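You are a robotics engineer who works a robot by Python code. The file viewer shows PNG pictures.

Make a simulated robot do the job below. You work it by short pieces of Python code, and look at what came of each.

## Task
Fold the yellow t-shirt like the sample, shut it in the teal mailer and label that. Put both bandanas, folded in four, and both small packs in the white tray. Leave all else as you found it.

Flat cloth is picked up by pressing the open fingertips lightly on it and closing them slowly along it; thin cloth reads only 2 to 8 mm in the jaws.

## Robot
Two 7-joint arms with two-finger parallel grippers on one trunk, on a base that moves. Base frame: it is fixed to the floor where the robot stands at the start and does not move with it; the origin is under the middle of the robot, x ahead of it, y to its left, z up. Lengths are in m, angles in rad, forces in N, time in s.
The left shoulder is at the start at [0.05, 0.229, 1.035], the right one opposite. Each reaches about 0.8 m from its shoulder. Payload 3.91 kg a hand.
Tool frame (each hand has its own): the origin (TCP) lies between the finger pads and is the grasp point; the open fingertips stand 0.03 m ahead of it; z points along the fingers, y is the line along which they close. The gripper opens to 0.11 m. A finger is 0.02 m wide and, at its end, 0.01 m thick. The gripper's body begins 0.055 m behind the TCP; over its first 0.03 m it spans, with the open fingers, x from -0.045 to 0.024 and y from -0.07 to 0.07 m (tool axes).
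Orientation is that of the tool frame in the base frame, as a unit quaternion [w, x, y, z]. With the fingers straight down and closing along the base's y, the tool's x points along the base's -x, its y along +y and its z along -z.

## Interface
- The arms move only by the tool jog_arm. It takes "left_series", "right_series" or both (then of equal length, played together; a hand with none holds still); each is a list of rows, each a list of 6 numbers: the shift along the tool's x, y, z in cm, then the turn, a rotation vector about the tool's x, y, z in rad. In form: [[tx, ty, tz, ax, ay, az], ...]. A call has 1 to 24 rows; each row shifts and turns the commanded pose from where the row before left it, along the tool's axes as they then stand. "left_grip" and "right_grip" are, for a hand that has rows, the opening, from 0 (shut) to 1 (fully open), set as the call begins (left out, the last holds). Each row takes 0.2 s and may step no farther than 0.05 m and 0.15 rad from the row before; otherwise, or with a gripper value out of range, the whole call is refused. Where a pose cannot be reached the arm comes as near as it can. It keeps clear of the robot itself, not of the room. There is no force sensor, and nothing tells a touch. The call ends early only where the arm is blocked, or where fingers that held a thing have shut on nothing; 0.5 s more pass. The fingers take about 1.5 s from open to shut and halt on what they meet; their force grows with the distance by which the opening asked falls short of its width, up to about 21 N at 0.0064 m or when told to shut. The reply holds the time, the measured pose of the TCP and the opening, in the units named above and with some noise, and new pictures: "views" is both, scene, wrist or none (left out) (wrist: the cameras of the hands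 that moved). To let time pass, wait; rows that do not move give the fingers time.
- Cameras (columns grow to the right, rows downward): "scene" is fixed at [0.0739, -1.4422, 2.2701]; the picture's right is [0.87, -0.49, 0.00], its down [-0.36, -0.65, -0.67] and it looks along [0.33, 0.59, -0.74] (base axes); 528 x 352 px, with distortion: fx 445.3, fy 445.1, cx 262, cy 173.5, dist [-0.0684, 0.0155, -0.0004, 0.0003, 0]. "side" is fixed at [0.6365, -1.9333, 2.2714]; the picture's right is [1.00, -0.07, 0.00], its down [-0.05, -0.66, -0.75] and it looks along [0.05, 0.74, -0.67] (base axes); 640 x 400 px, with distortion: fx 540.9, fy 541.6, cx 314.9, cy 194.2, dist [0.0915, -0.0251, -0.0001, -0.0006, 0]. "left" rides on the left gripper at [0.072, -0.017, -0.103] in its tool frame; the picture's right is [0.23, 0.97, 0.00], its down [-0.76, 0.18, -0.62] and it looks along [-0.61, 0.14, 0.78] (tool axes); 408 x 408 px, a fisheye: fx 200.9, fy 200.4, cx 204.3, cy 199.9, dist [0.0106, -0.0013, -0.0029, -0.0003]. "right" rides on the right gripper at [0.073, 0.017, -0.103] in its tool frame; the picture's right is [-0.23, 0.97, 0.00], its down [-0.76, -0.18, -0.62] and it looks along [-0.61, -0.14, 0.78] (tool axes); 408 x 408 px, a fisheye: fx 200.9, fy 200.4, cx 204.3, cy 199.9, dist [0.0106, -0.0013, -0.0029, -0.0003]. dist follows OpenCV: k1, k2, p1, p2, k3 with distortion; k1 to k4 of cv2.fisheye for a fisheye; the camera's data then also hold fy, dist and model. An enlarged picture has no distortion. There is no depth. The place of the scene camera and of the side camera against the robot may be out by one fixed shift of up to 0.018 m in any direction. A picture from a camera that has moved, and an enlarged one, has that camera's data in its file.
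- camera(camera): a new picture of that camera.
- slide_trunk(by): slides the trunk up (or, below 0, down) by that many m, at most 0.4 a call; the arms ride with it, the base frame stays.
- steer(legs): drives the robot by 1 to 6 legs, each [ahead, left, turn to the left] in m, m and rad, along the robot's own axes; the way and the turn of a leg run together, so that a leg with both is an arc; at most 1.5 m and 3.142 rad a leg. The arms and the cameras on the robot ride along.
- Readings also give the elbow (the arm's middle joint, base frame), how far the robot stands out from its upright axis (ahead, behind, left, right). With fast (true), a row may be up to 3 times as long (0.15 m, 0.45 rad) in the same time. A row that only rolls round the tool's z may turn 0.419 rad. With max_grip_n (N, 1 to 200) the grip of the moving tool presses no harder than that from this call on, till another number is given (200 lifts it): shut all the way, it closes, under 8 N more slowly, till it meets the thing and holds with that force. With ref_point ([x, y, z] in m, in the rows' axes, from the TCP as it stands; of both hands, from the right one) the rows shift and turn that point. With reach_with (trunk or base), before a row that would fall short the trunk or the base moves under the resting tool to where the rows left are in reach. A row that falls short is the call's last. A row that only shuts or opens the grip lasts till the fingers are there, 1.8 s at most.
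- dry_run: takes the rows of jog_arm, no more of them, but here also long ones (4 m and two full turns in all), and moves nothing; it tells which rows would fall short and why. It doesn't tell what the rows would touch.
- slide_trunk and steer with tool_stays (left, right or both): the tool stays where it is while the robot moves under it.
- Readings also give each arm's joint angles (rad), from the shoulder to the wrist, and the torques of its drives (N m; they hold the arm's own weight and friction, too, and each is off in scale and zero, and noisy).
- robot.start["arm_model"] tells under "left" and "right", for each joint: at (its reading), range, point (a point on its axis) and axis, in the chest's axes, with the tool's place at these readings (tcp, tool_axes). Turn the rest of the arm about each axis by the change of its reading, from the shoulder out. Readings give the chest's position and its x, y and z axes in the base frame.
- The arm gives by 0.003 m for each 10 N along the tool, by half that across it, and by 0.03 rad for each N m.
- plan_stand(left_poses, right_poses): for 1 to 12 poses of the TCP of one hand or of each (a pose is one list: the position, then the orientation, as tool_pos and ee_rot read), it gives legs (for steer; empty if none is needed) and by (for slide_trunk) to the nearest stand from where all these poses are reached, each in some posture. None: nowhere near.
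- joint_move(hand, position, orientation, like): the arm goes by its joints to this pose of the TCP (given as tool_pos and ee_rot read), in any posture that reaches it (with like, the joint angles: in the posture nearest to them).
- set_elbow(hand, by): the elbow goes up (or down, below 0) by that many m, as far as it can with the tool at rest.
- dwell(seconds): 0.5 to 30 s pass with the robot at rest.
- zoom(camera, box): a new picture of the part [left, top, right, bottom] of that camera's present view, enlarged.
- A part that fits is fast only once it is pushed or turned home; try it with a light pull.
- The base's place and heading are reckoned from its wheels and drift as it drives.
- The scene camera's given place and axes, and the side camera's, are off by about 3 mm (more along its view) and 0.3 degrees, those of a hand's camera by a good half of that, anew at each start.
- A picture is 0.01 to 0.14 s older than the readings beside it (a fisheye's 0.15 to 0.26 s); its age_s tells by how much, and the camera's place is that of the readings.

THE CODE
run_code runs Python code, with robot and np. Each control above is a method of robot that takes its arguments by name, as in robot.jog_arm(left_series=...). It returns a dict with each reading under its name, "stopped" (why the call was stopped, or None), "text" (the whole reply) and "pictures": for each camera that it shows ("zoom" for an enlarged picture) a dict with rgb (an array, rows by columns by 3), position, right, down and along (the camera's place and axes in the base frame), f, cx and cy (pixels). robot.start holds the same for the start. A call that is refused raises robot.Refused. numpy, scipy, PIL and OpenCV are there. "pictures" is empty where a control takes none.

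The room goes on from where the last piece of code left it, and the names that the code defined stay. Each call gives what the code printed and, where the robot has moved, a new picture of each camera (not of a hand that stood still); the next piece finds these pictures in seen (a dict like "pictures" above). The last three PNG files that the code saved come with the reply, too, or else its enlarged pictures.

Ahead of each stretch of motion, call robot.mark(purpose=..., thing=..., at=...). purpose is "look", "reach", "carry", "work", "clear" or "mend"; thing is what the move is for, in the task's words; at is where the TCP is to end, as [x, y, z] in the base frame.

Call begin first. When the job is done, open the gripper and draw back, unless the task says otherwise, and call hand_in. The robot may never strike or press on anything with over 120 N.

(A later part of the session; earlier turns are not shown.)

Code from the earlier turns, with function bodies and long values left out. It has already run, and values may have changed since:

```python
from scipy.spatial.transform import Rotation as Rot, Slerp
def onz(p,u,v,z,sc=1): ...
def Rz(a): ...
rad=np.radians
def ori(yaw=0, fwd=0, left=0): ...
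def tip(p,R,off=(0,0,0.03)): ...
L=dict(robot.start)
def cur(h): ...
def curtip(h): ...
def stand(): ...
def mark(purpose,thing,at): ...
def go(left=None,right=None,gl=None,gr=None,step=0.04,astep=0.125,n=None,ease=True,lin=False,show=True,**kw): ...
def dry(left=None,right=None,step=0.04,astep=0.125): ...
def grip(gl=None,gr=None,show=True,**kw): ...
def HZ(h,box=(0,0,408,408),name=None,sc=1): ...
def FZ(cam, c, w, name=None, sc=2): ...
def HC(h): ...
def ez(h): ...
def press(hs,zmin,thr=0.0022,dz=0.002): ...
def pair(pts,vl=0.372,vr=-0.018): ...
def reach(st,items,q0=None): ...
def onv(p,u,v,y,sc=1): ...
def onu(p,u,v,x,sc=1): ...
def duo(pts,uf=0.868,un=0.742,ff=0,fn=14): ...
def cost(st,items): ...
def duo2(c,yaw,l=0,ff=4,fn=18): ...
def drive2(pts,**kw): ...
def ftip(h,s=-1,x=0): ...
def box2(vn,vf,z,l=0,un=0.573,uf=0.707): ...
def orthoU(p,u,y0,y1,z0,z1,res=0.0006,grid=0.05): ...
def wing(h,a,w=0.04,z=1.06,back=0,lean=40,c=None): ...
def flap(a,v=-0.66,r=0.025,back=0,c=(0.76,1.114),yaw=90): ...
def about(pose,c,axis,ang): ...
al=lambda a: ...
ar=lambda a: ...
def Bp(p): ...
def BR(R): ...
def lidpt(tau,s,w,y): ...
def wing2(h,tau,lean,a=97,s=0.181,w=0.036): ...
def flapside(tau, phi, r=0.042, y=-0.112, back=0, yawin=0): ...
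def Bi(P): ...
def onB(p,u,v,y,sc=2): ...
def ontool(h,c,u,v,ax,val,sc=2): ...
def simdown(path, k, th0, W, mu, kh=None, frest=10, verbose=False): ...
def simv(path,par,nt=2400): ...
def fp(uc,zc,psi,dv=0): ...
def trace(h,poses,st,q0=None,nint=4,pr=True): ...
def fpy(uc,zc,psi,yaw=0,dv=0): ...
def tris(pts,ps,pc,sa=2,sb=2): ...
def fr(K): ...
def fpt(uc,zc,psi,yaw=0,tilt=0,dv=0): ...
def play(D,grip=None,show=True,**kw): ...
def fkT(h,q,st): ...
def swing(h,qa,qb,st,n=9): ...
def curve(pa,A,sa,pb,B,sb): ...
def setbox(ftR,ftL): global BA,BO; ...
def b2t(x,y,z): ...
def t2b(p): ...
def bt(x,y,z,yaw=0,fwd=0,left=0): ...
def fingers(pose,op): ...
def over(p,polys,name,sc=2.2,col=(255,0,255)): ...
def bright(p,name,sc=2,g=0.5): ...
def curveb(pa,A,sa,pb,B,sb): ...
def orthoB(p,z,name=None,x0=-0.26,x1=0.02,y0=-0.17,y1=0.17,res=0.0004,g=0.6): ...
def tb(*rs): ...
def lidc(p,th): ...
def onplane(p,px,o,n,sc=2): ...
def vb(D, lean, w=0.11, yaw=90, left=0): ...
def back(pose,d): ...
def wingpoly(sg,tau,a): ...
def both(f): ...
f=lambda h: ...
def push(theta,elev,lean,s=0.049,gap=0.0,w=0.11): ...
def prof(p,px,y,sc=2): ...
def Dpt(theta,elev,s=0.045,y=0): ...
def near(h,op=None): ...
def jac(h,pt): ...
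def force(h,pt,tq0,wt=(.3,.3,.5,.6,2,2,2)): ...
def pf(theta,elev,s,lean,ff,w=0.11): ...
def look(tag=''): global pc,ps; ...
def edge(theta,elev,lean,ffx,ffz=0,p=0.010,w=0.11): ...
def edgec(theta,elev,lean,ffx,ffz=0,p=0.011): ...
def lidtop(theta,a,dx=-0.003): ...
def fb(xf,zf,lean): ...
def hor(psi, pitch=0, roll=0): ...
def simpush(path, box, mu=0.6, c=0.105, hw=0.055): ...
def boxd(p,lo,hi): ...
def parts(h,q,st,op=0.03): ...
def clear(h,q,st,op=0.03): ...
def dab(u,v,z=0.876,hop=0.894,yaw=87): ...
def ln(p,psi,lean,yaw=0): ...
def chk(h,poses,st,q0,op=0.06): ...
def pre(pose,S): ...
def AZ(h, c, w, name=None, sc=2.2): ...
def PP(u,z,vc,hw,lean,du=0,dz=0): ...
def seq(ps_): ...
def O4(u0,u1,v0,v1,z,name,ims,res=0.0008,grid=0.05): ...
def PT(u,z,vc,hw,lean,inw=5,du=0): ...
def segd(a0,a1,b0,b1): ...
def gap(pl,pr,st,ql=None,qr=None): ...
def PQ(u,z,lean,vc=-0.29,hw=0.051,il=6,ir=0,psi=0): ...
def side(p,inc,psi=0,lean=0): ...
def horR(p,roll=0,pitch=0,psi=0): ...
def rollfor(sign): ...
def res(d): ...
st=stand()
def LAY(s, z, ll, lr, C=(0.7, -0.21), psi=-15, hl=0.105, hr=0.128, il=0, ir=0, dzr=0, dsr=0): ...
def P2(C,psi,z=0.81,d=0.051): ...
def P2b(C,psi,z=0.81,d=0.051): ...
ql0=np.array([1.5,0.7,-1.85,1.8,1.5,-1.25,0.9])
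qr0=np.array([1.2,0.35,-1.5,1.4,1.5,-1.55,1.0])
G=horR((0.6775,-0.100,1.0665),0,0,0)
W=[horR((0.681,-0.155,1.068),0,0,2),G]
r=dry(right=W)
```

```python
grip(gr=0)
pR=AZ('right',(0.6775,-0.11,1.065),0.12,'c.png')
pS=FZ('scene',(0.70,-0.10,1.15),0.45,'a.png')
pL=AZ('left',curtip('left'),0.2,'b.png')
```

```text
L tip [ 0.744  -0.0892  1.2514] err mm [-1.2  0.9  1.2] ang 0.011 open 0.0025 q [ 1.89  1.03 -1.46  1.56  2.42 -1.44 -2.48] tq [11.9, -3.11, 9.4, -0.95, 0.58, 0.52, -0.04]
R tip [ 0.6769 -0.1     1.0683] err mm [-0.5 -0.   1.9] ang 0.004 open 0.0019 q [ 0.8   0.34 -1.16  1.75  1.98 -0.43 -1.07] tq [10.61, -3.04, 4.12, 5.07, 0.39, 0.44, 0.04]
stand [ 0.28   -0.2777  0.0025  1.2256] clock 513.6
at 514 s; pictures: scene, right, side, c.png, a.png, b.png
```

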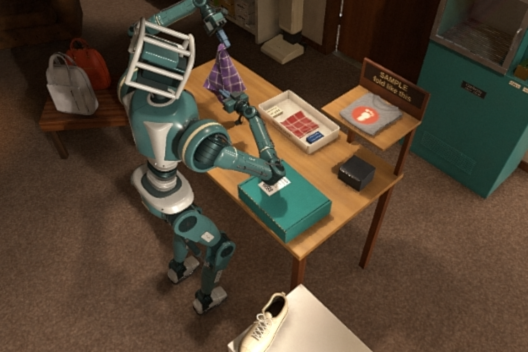

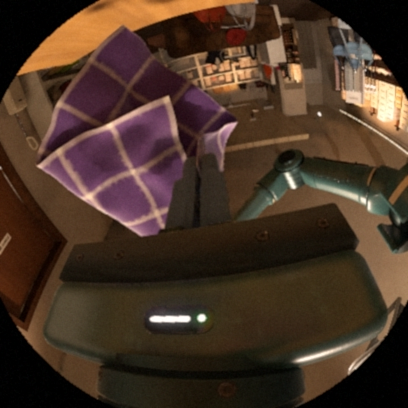

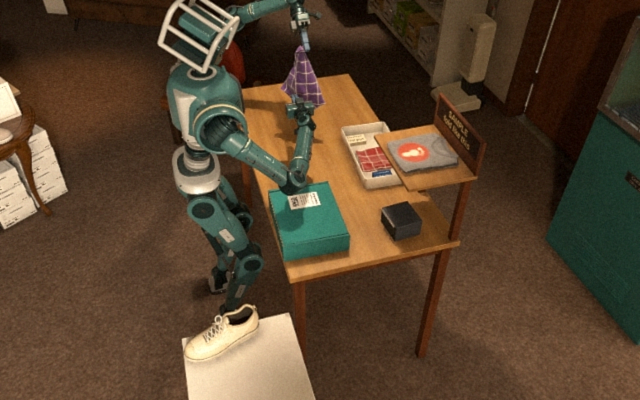

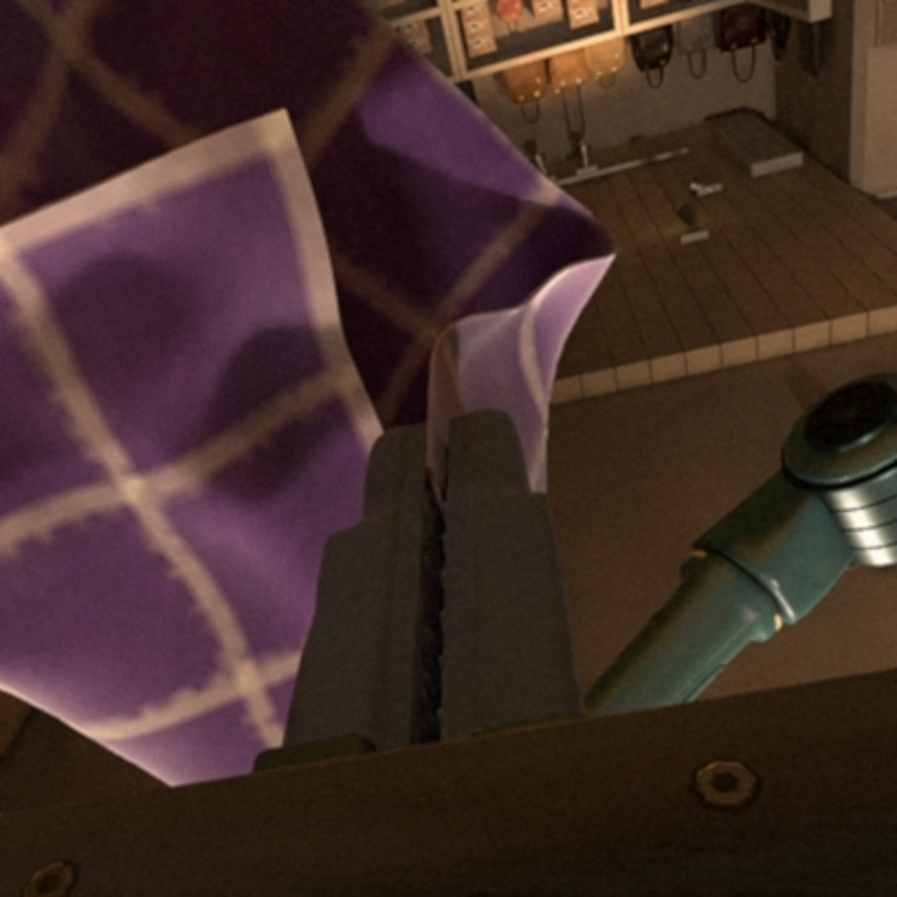

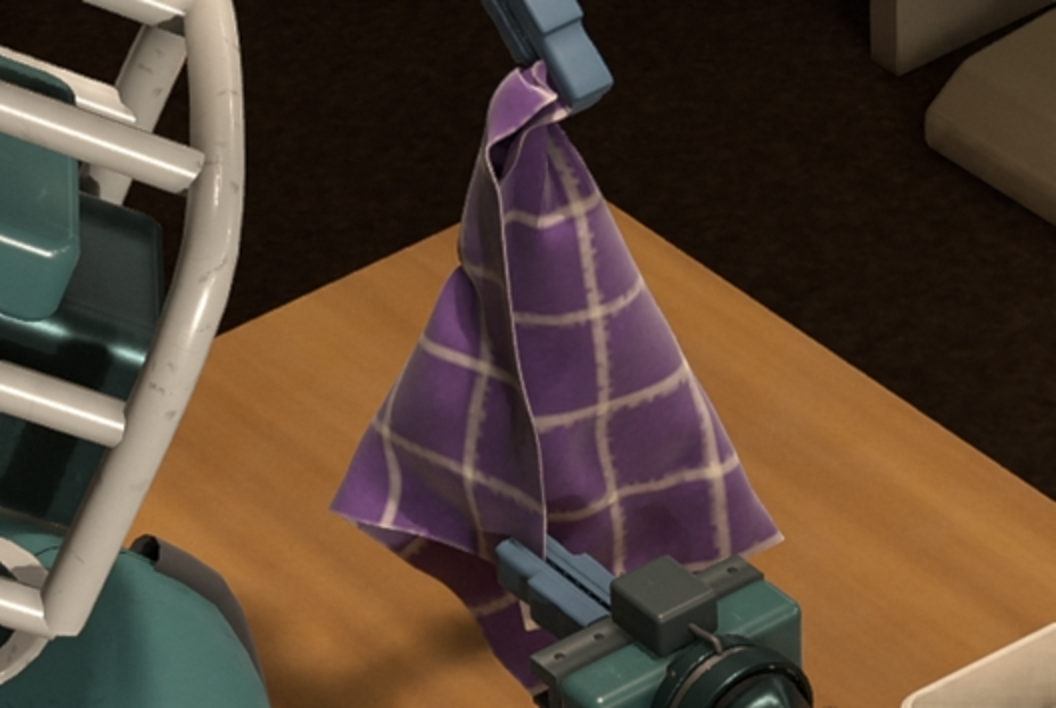

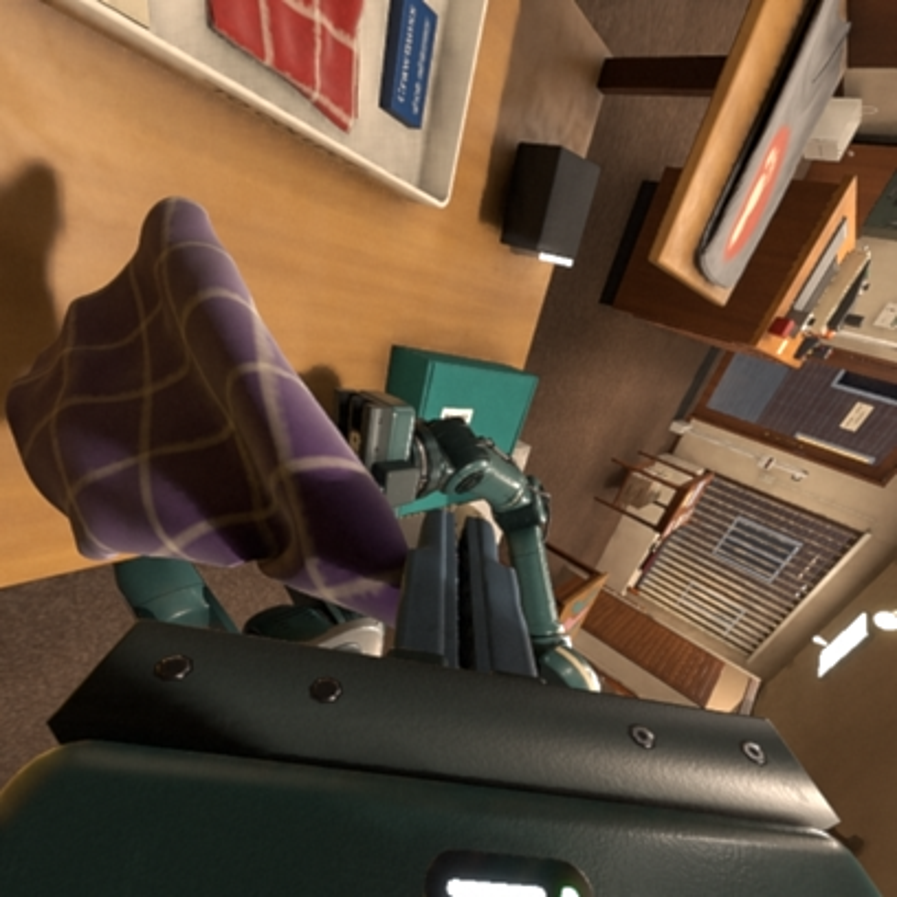

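```python
PSI=-15; Qm=Rz(rad(PSI))
Rl0=cur('left')[1]; E=LAY(0.02,1.13,35,15,psi=PSI,hl=0.09,hr=0.115)
Sl=Slerp([0,1],Rot.from_matrix([Rl0,E['left'][1]]))
Wl=[tip((0.745,-0.095,1.222),Sl(0.3).as_matrix()),tip((0.744,-0.11,1.18),Sl(0.65).as_matrix()),E['left']]
Wr=[horR((0.686,-0.187,1.064),0,30,-5),horR((0.688,-0.272,1.086),0,60,-10),E['right']]
for a,b in zip(Wl,Wr):
    ta,tb=a[0]+a[1][:,2]*0.03,b[0]+b[1][:,2]*0.03; print(ta.round(3),tb.round(3),np.linalg.norm(ta-tb).round(3))
print(trace('left',Wl,stand())[0],trace('right',Wr,stand())[0])
r=dry(left=Wl,right=Wr)
if 'short' not in r['text']:
    mark('work','purple bandana, spread it',E['right'][0])
    go(left=Wl,right=Wr,step=0.025,astep=0.1)
    pS=FZ('scene',(0.72,-0.22,1.02),0.6,'a.png')
    pC=FZ('side',(0.72,-0.22,1.02),0.6,'b.png')
```

```text
[ 0.745 -0.095  1.222] [ 0.686 -0.187  1.064] 0.192
[ 0.744 -0.11   1.18 ] [ 0.688 -0.272  1.086] 0.195
[ 0.743 -0.128  1.13 ] [ 0.69  -0.326  1.13 ] 0.205
    [ 0.745 -0.095  1.222] [ 1.94  1.03 -1.5   1.73  2.17 -1.37 -2.46] 0.0000 elb [0.49 0.21 1.29]
    [ 0.744 -0.11   1.18 ] [ 1.98  1.02 -1.58  1.99  1.81 -1.27 -2.31] 0.0000 elb [0.49 0.21 1.3 ]
    [ 0.743 -0.128  1.13 ] [ 1.96  0.92 -1.69  2.22  1.34 -1.28 -2.04] 0.0000 elb [0.52 0.19 1.3 ]
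    [ 0.686 -0.187  1.064] [ 1.28  0.6  -1.41  1.99  1.53 -0.62 -0.21] 0.0000 elb [ 0.59 -0.67  1.15]
    [ 0.688 -0.272  1.086] [ 1.62  0.62 -1.45  1.99  1.67 -1.16 -0.01] 0.0000 elb [ 0.59 -0.67  1.24]
    [ 0.69  -0.326  1.13 ] [ 1.94  0.41 -1.57  1.93  1.68 -1.64  0.21] 0.0000 elb [ 0.6  -0.61  1.33]
6.436614522176865e-06 3.888520281845045e-05
rows 15 every row is in reach
L tip [ 0.7423 -0.1275  1.1317] err mm [-0.4  0.8  1.6] ang 0.006 open 0.0025 q [ 2.    0.92 -1.72  2.23  1.35 -1.27 -2.02] tq [10.31, -1.13, 8.45, -1.45, -0.47, 0.26, -0.06]
R tip [ 0.6891 -0.3261  1.1323] err mm [-0.4  0.2  2.3] ang 0.002 open 0.0019 q [ 2.03  0.41 -1.66  1.94  1.74 -1.57  0.2 ] tq [11.13, -0.51, 4.49, -1.3, -0.23, -0.05, 0.01]
stand [ 0.28   -0.2777  0.0025  1.225 ] clock 517.7
at 518 s; pictures: scene, right, left, side, a.png, b.png
```

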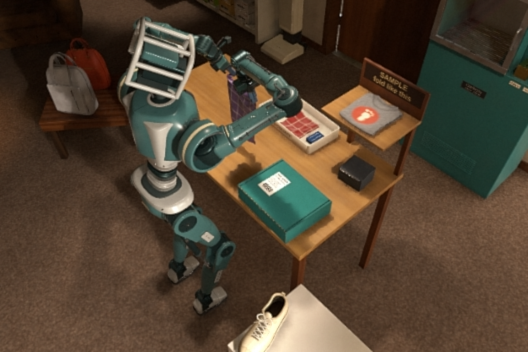

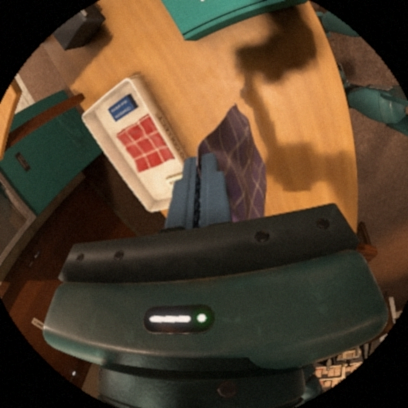

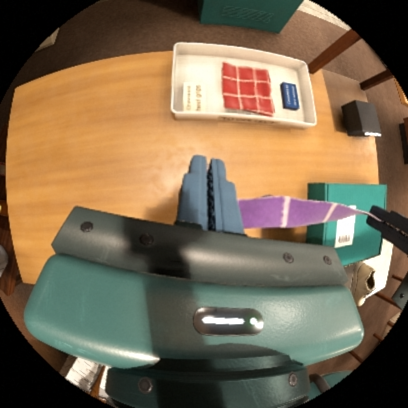

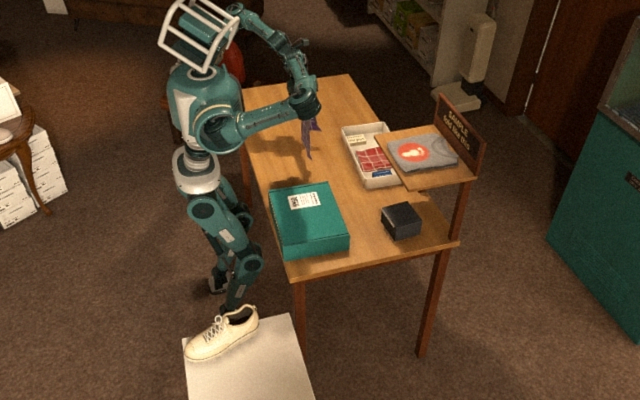

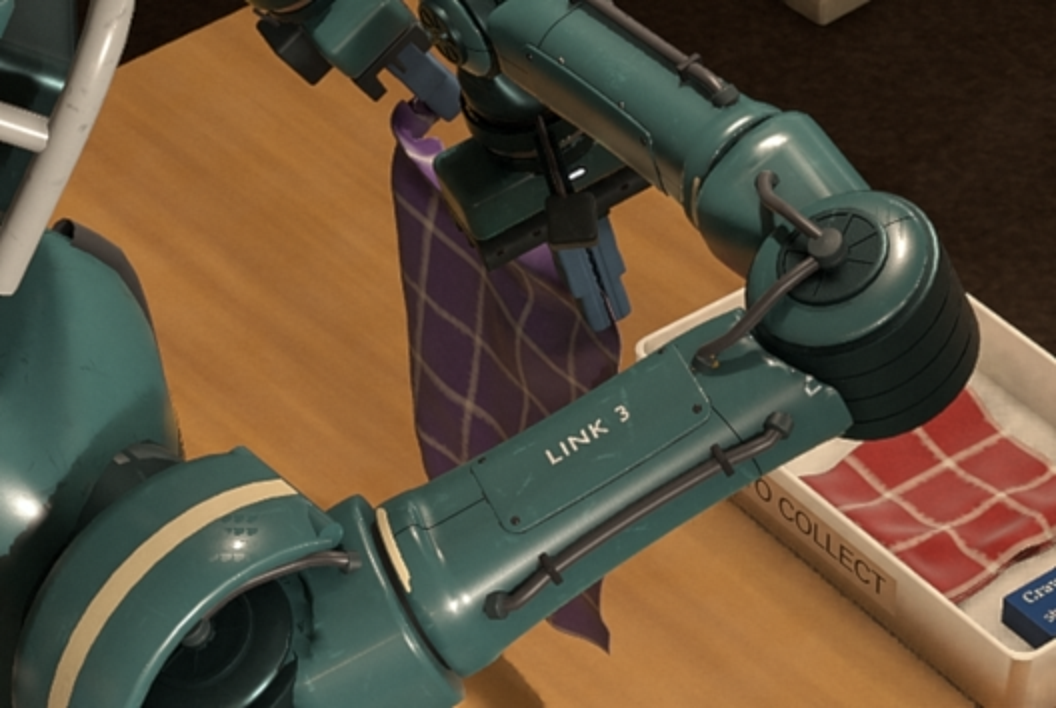

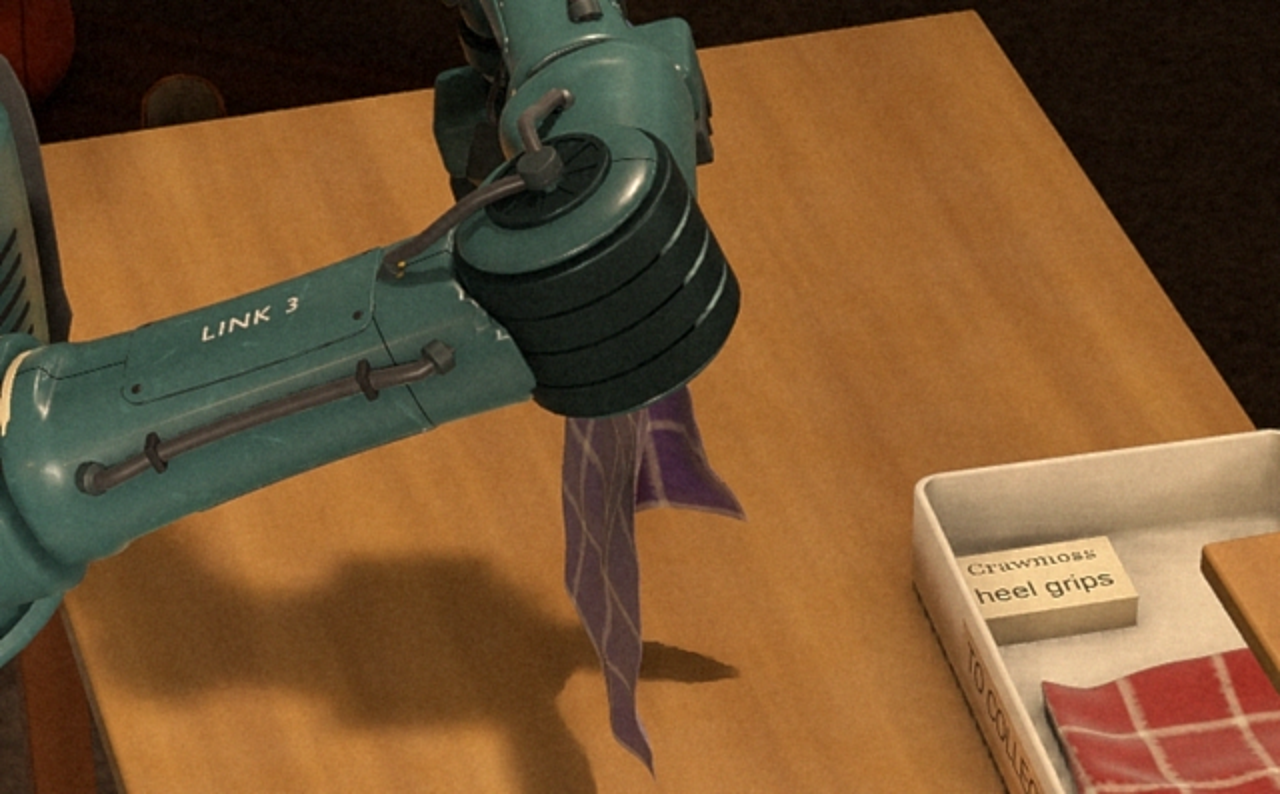

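```python
pL=HZ('left',(190,130,408,348),'a.png',2.2)
pR=HZ('right',(160,80,310,230),'b.png',2.2)
pS2=FZ('scene',(0.73,-0.16,1.10),0.25,'c.png')
K=tris({'botR':((608,651),(653,776))},pS,pC)
```

```text
botR [ 0.7001 -0.3086  0.8663] 0.0002
at 519 s; pictures: a.png, b.png, c.png
```

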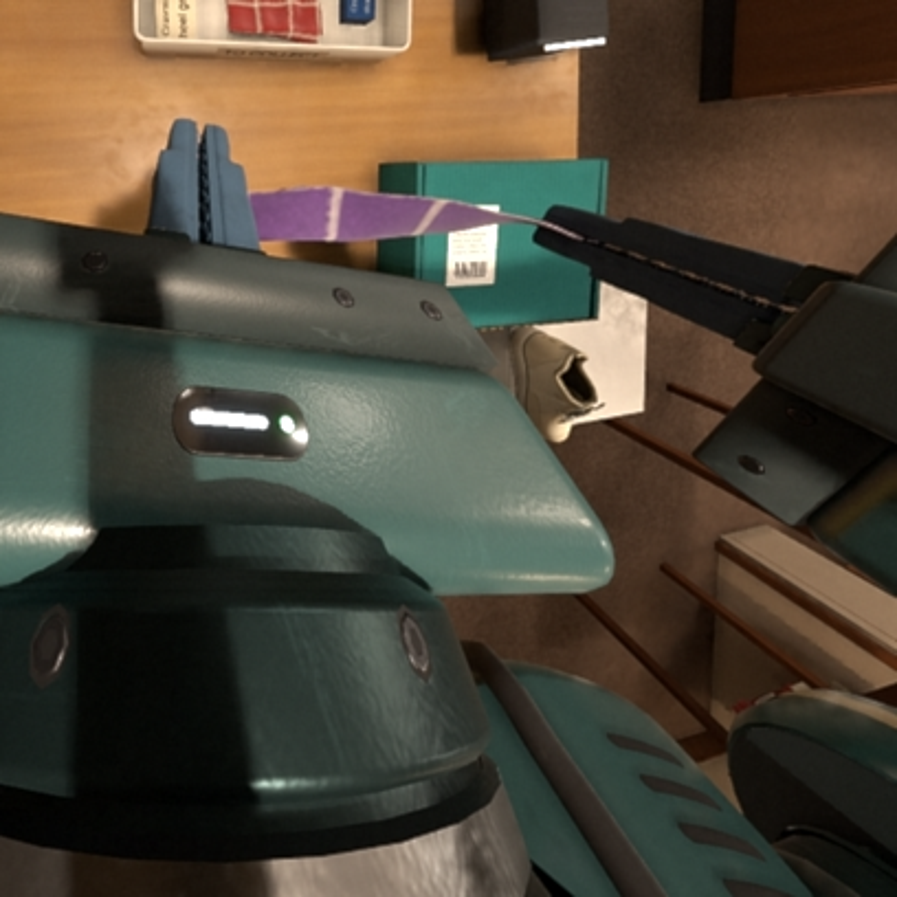

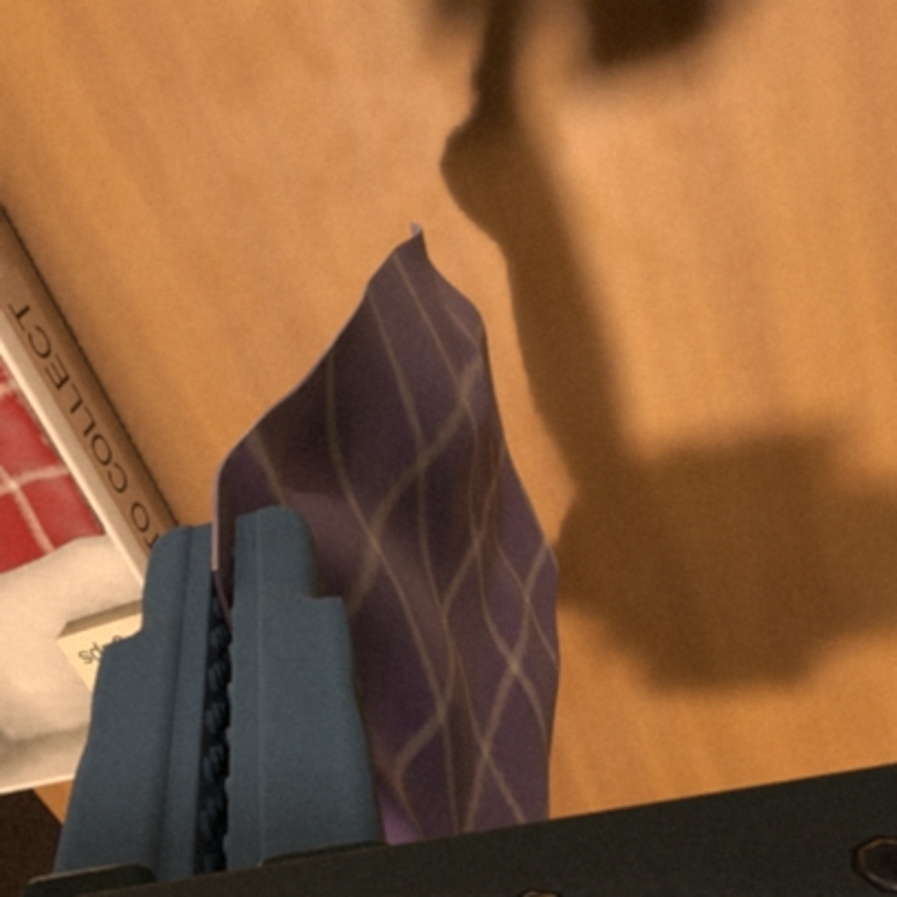

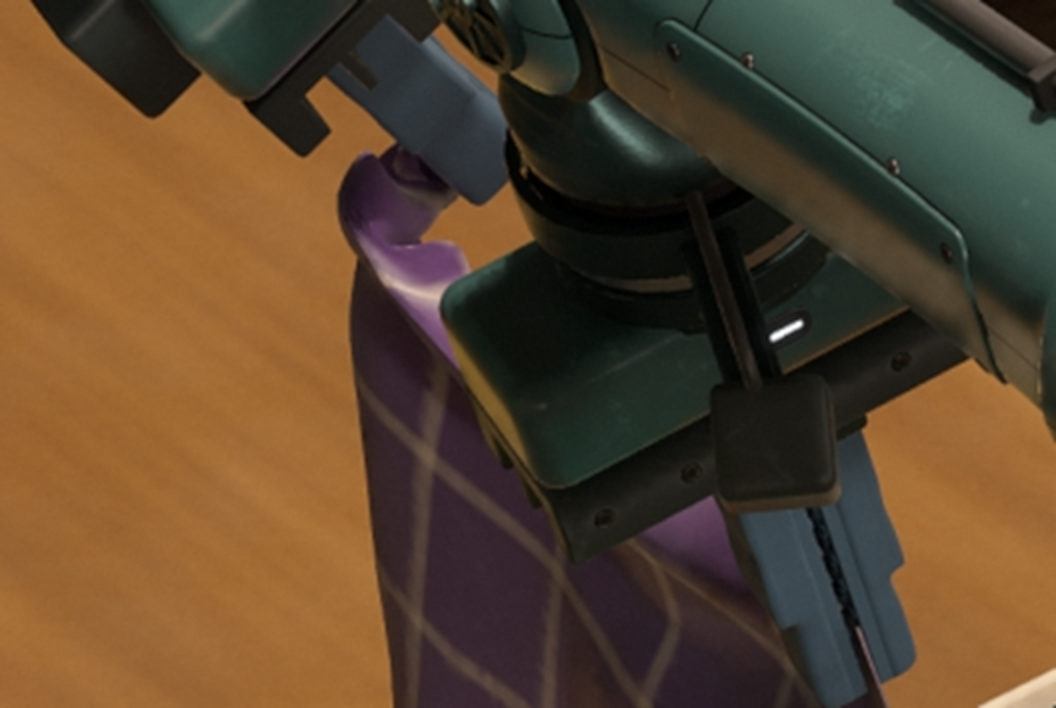

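```python
def LAY2(s,z,ll,lr,yl=0,C=(0.70,-0.21),psi=-15,hl=0.11,hr=0.115,dsl=0,dzl=0,ir=0):
    Q=Rz(rad(psi)); c=np.array([C[0],C[1],0])
    return dict(left=tip(c+Q@np.array([s+dsl,hl,z+dzl]),Q@Rz(rad(yl))@ori(-180,ll)),right=tip(c+Q@np.array([s,-hr,z]),Q@ori(90,lr,ir)))
E=LAY2(0.05,1.11,40,15,yl=45,hl=0.108,hr=0.115)
S=seq([E])
print(trace('left',S['left'],stand())[0],trace('right',S['right'],stand())[0]); gap(E['left'],E['right'],stand())
r=dry(**S)
if 'short' not in r['text']:
    go(**S,step=0.02,astep=0.1)
    pS=FZ('scene',(0.74,-0.22,1.0),0.6,'a.png')
    pC=FZ('side',(0.74,-0.22,1.0),0.6,'b.png')
    pL=HZ('left',(100,60,408,368),'c.png',2.2)
```

```text
[ 0.776 -0.119  1.11 ] [ 1.95  0.56 -1.81  2.02  1.2  -1.67 -1.19] 0.0000 elb [0.58 0.1  1.32]
    [ 0.719 -0.334  1.11 ] [ 1.97  0.41 -1.7   1.87  1.67 -1.53  0.13] 0.0000 elb [ 0.6  -0.61  1.34]
1.0378997051837387e-05 8.665084778171749e-07
ql [ 1.96  0.56 -1.81  2.02  1.2  -1.66 -1.19] 0.0000 qr [ 1.98  0.41 -1.7   1.87  1.67 -1.53  0.13] 0.0000 fore-fore 0.138 Lneck-Rfore 0.138 Rneck-Lfore 0.134
rows 8 every row is in reach
L tip [ 0.7755 -0.1178  1.1117] err mm [-0.8  0.7  1.6] ang 0.010 open 0.0025 q [ 1.96  0.56 -1.81  2.03  1.2  -1.68 -1.18] tq [12.78, -0.41, 8.7, -1.82, -0.45, -0.52, -0.05]
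R tip [ 0.7175 -0.334   1.1122] err mm [-0.9  0.   2.2] ang 0.004 open 0.0019 q [ 1.99  0.42 -1.71  1.88  1.69 -1.52  0.13] tq [11.8, -0.08, 4.54, -0.79, -0.27, -0.03, 0.07]
stand [ 0.28   -0.2777  0.0025  1.2254] clock 521.5
at 522 s; pictures: scene, right, left, side, a.png, b.png, c.png
```

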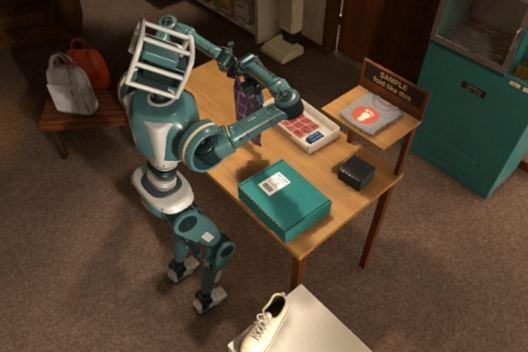

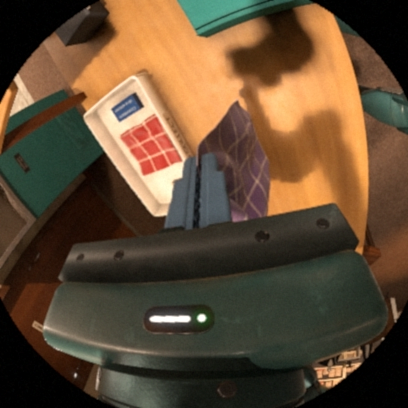

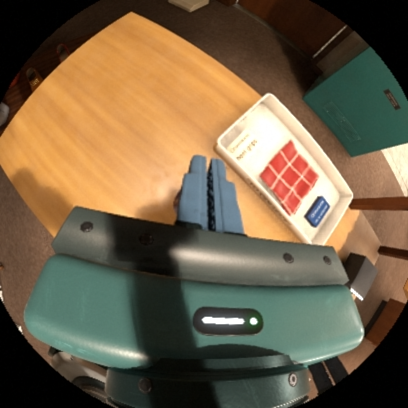

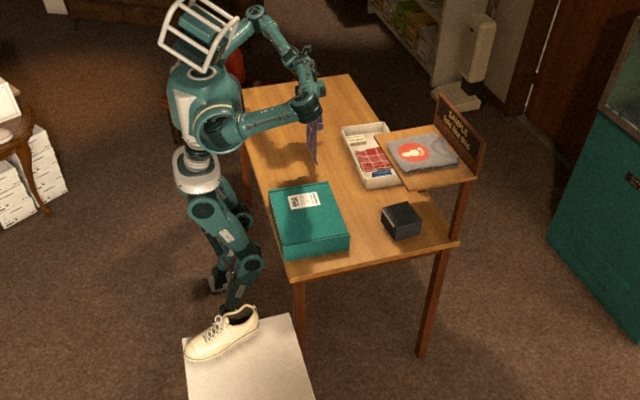

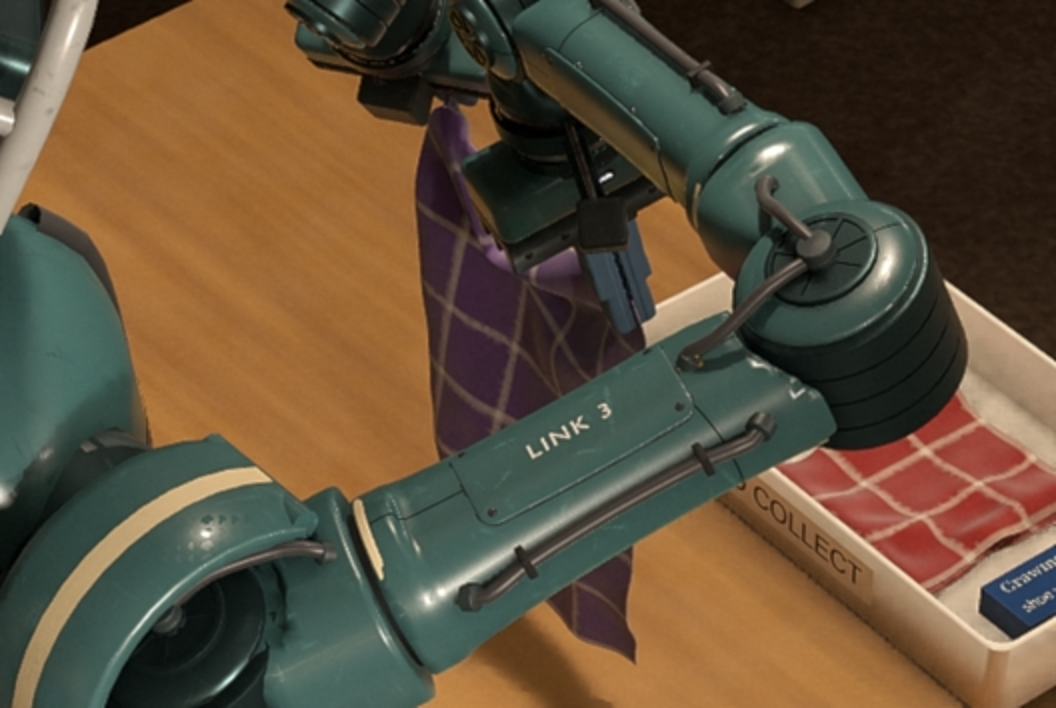

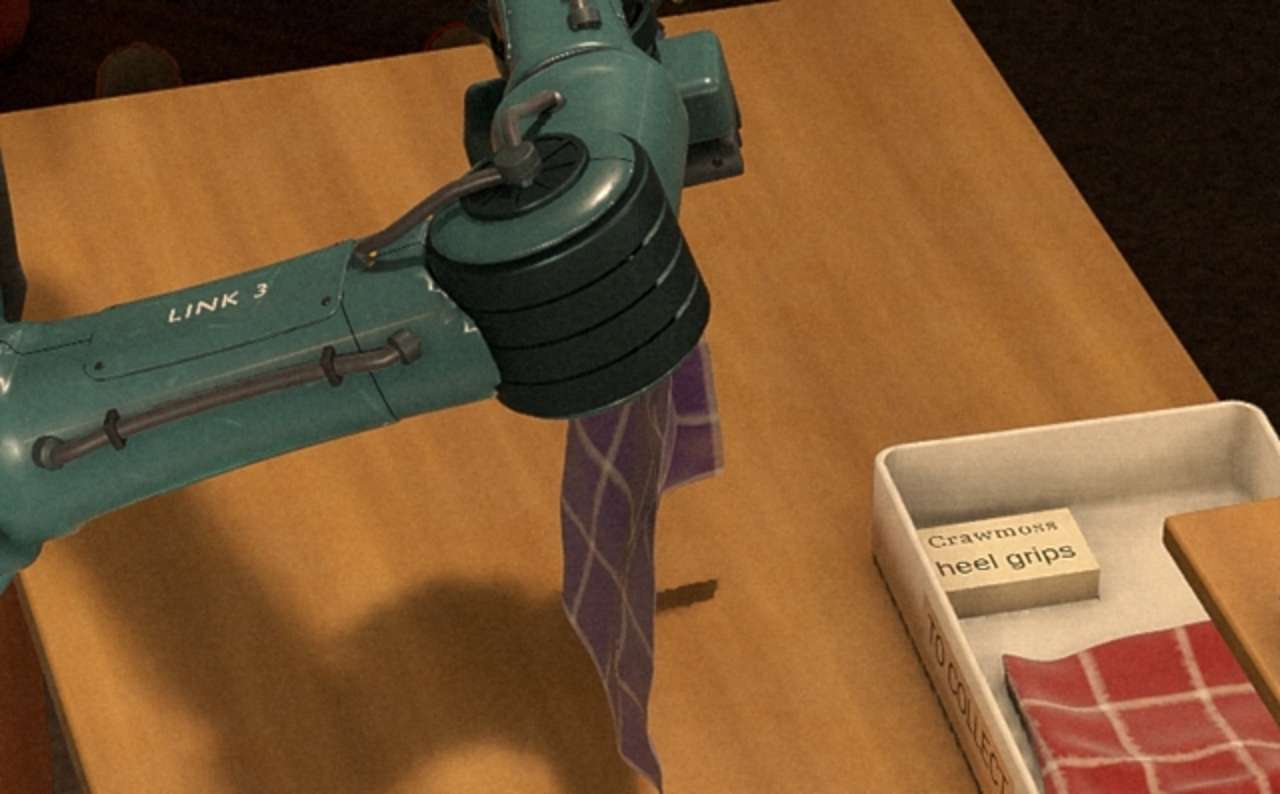

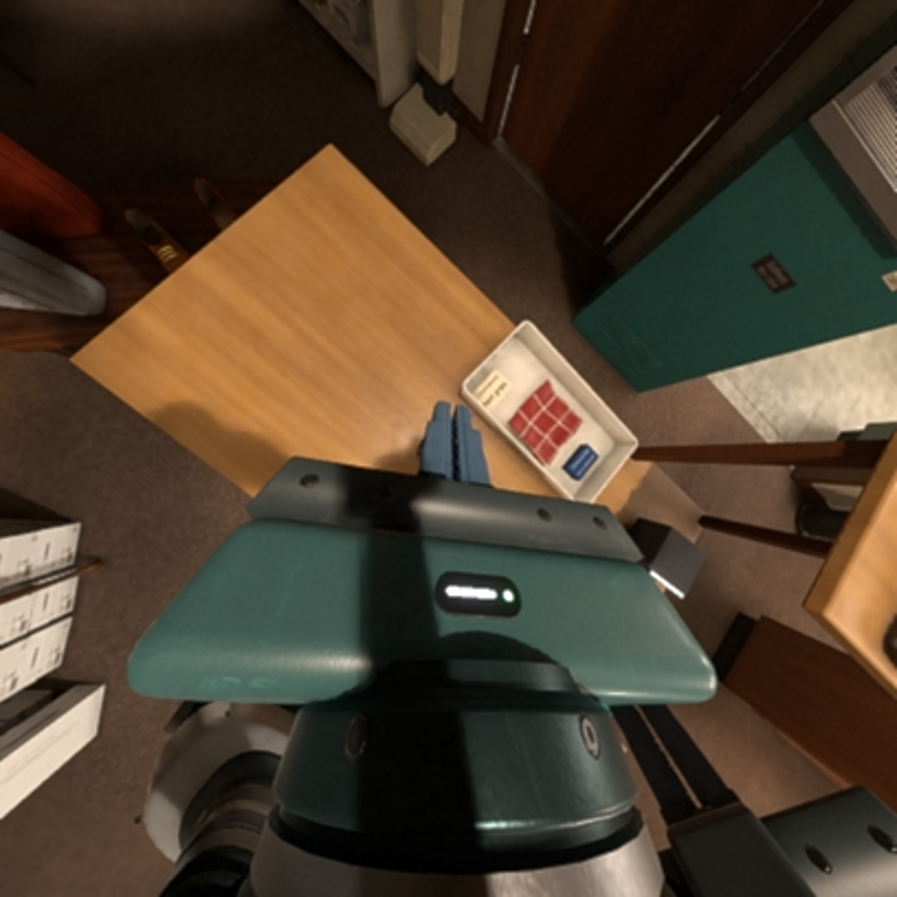

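```python
for z in (0.85,0.87,0.89): print(z,onz(pC,722,470,z,2).round(3), onz(pC,565,608,z,2).round(3))
K=tris({'botR':((635,661),(661,793))},pS,pC)
pS2=FZ('scene',(0.74,-0.2,1.08),0.28,'a.png')
pC2=FZ('side',(0.74,-0.16,0.90),0.3,'b.png')
pR=HZ('right',(160,80,310,230),'c.png',2.2)
print(onz(pC,716,580,0.801,2))
```

```text
0.85 [ 0.823 -0.083  0.85 ] [ 0.715 -0.174  0.85 ]
0.87 [ 0.815 -0.111  0.87 ] [ 0.708 -0.2    0.87 ]
0.89 [ 0.806 -0.138  0.89 ] [ 0.701 -0.226  0.89 ]
botR [ 0.7164 -0.337   0.8595] 0.0009
[ 0.8126 -0.1091  0.801 ]
at 522 s; pictures: a.png, b.png, c.png
```

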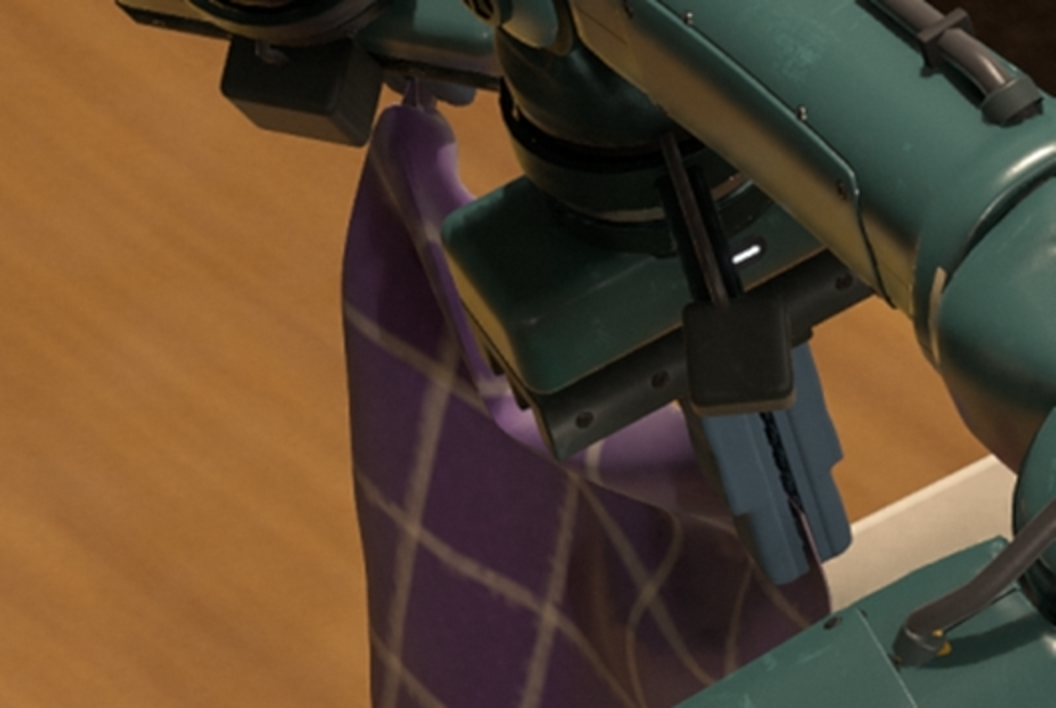

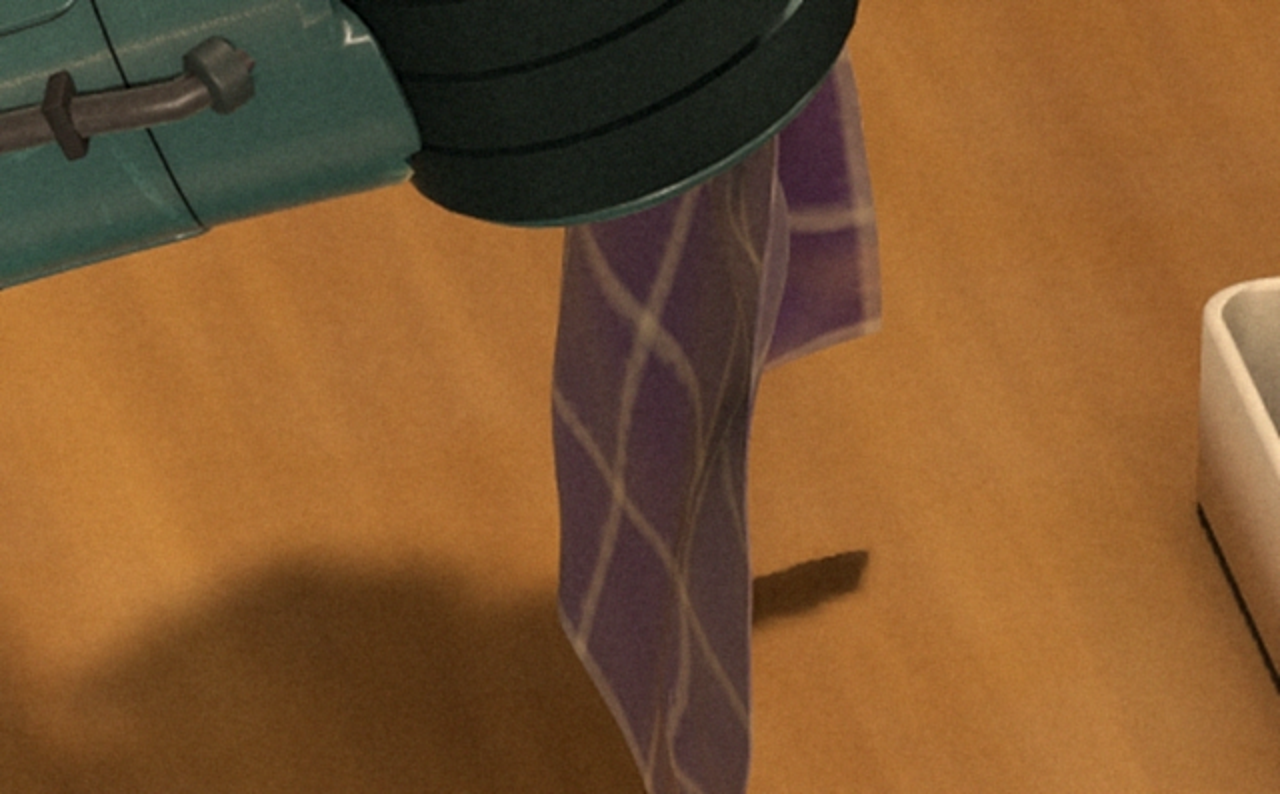

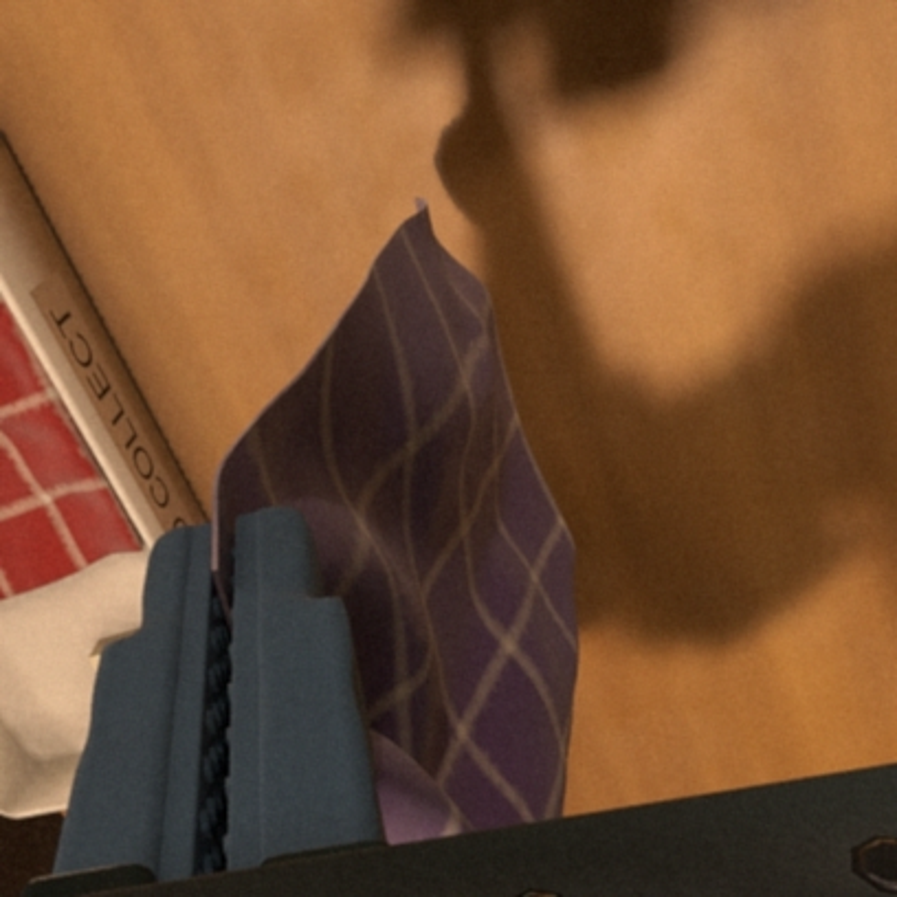

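```python
E=LAY2(0.095,1.085,38,15,yl=45,hl=0.117,hr=0.125)
S=seq([E])
r=dry(**S)
if 'short' not in r['text']:
    mark('work','purple bandana, lay it for the first fold',E['right'][0])
    go(**S,step=0.015,astep=0.1)
    pS=FZ('scene',(0.77,-0.22,0.97),0.6,'a.png')
    pC=FZ('side',(0.77,-0.22,0.93),0.6,'b.png')
    pS2=FZ('scene',(0.78,-0.21,1.06),0.28,'c.png')
```

```text
rows 2 every row is in reach
L tip [ 0.8219 -0.1205  1.0866] err mm [-0.3  1.1  1.6] ang 0.011 open 0.0025 q [ 1.88  0.52 -1.83  1.85  1.15 -1.57 -1.28] tq [15.74, 0.6, 9.33, -1.12, -0.5, -0.51, 0.06]
R tip [ 0.7592 -0.3559  1.0868] err mm [-0.3 -0.5  1.8] ang 0.001 open 0.0019 q [ 1.92  0.46 -1.75  1.79  1.61 -1.48  0.01] tq [13.03, -1.32, 4.8, -0.49, -0.23, -0.08, 0.07]
stand [ 0.28   -0.2777  0.0025  1.2254] clock 523.9
at 525 s; pictures: scene, right, left, side, a.png, b.png, c.png
```

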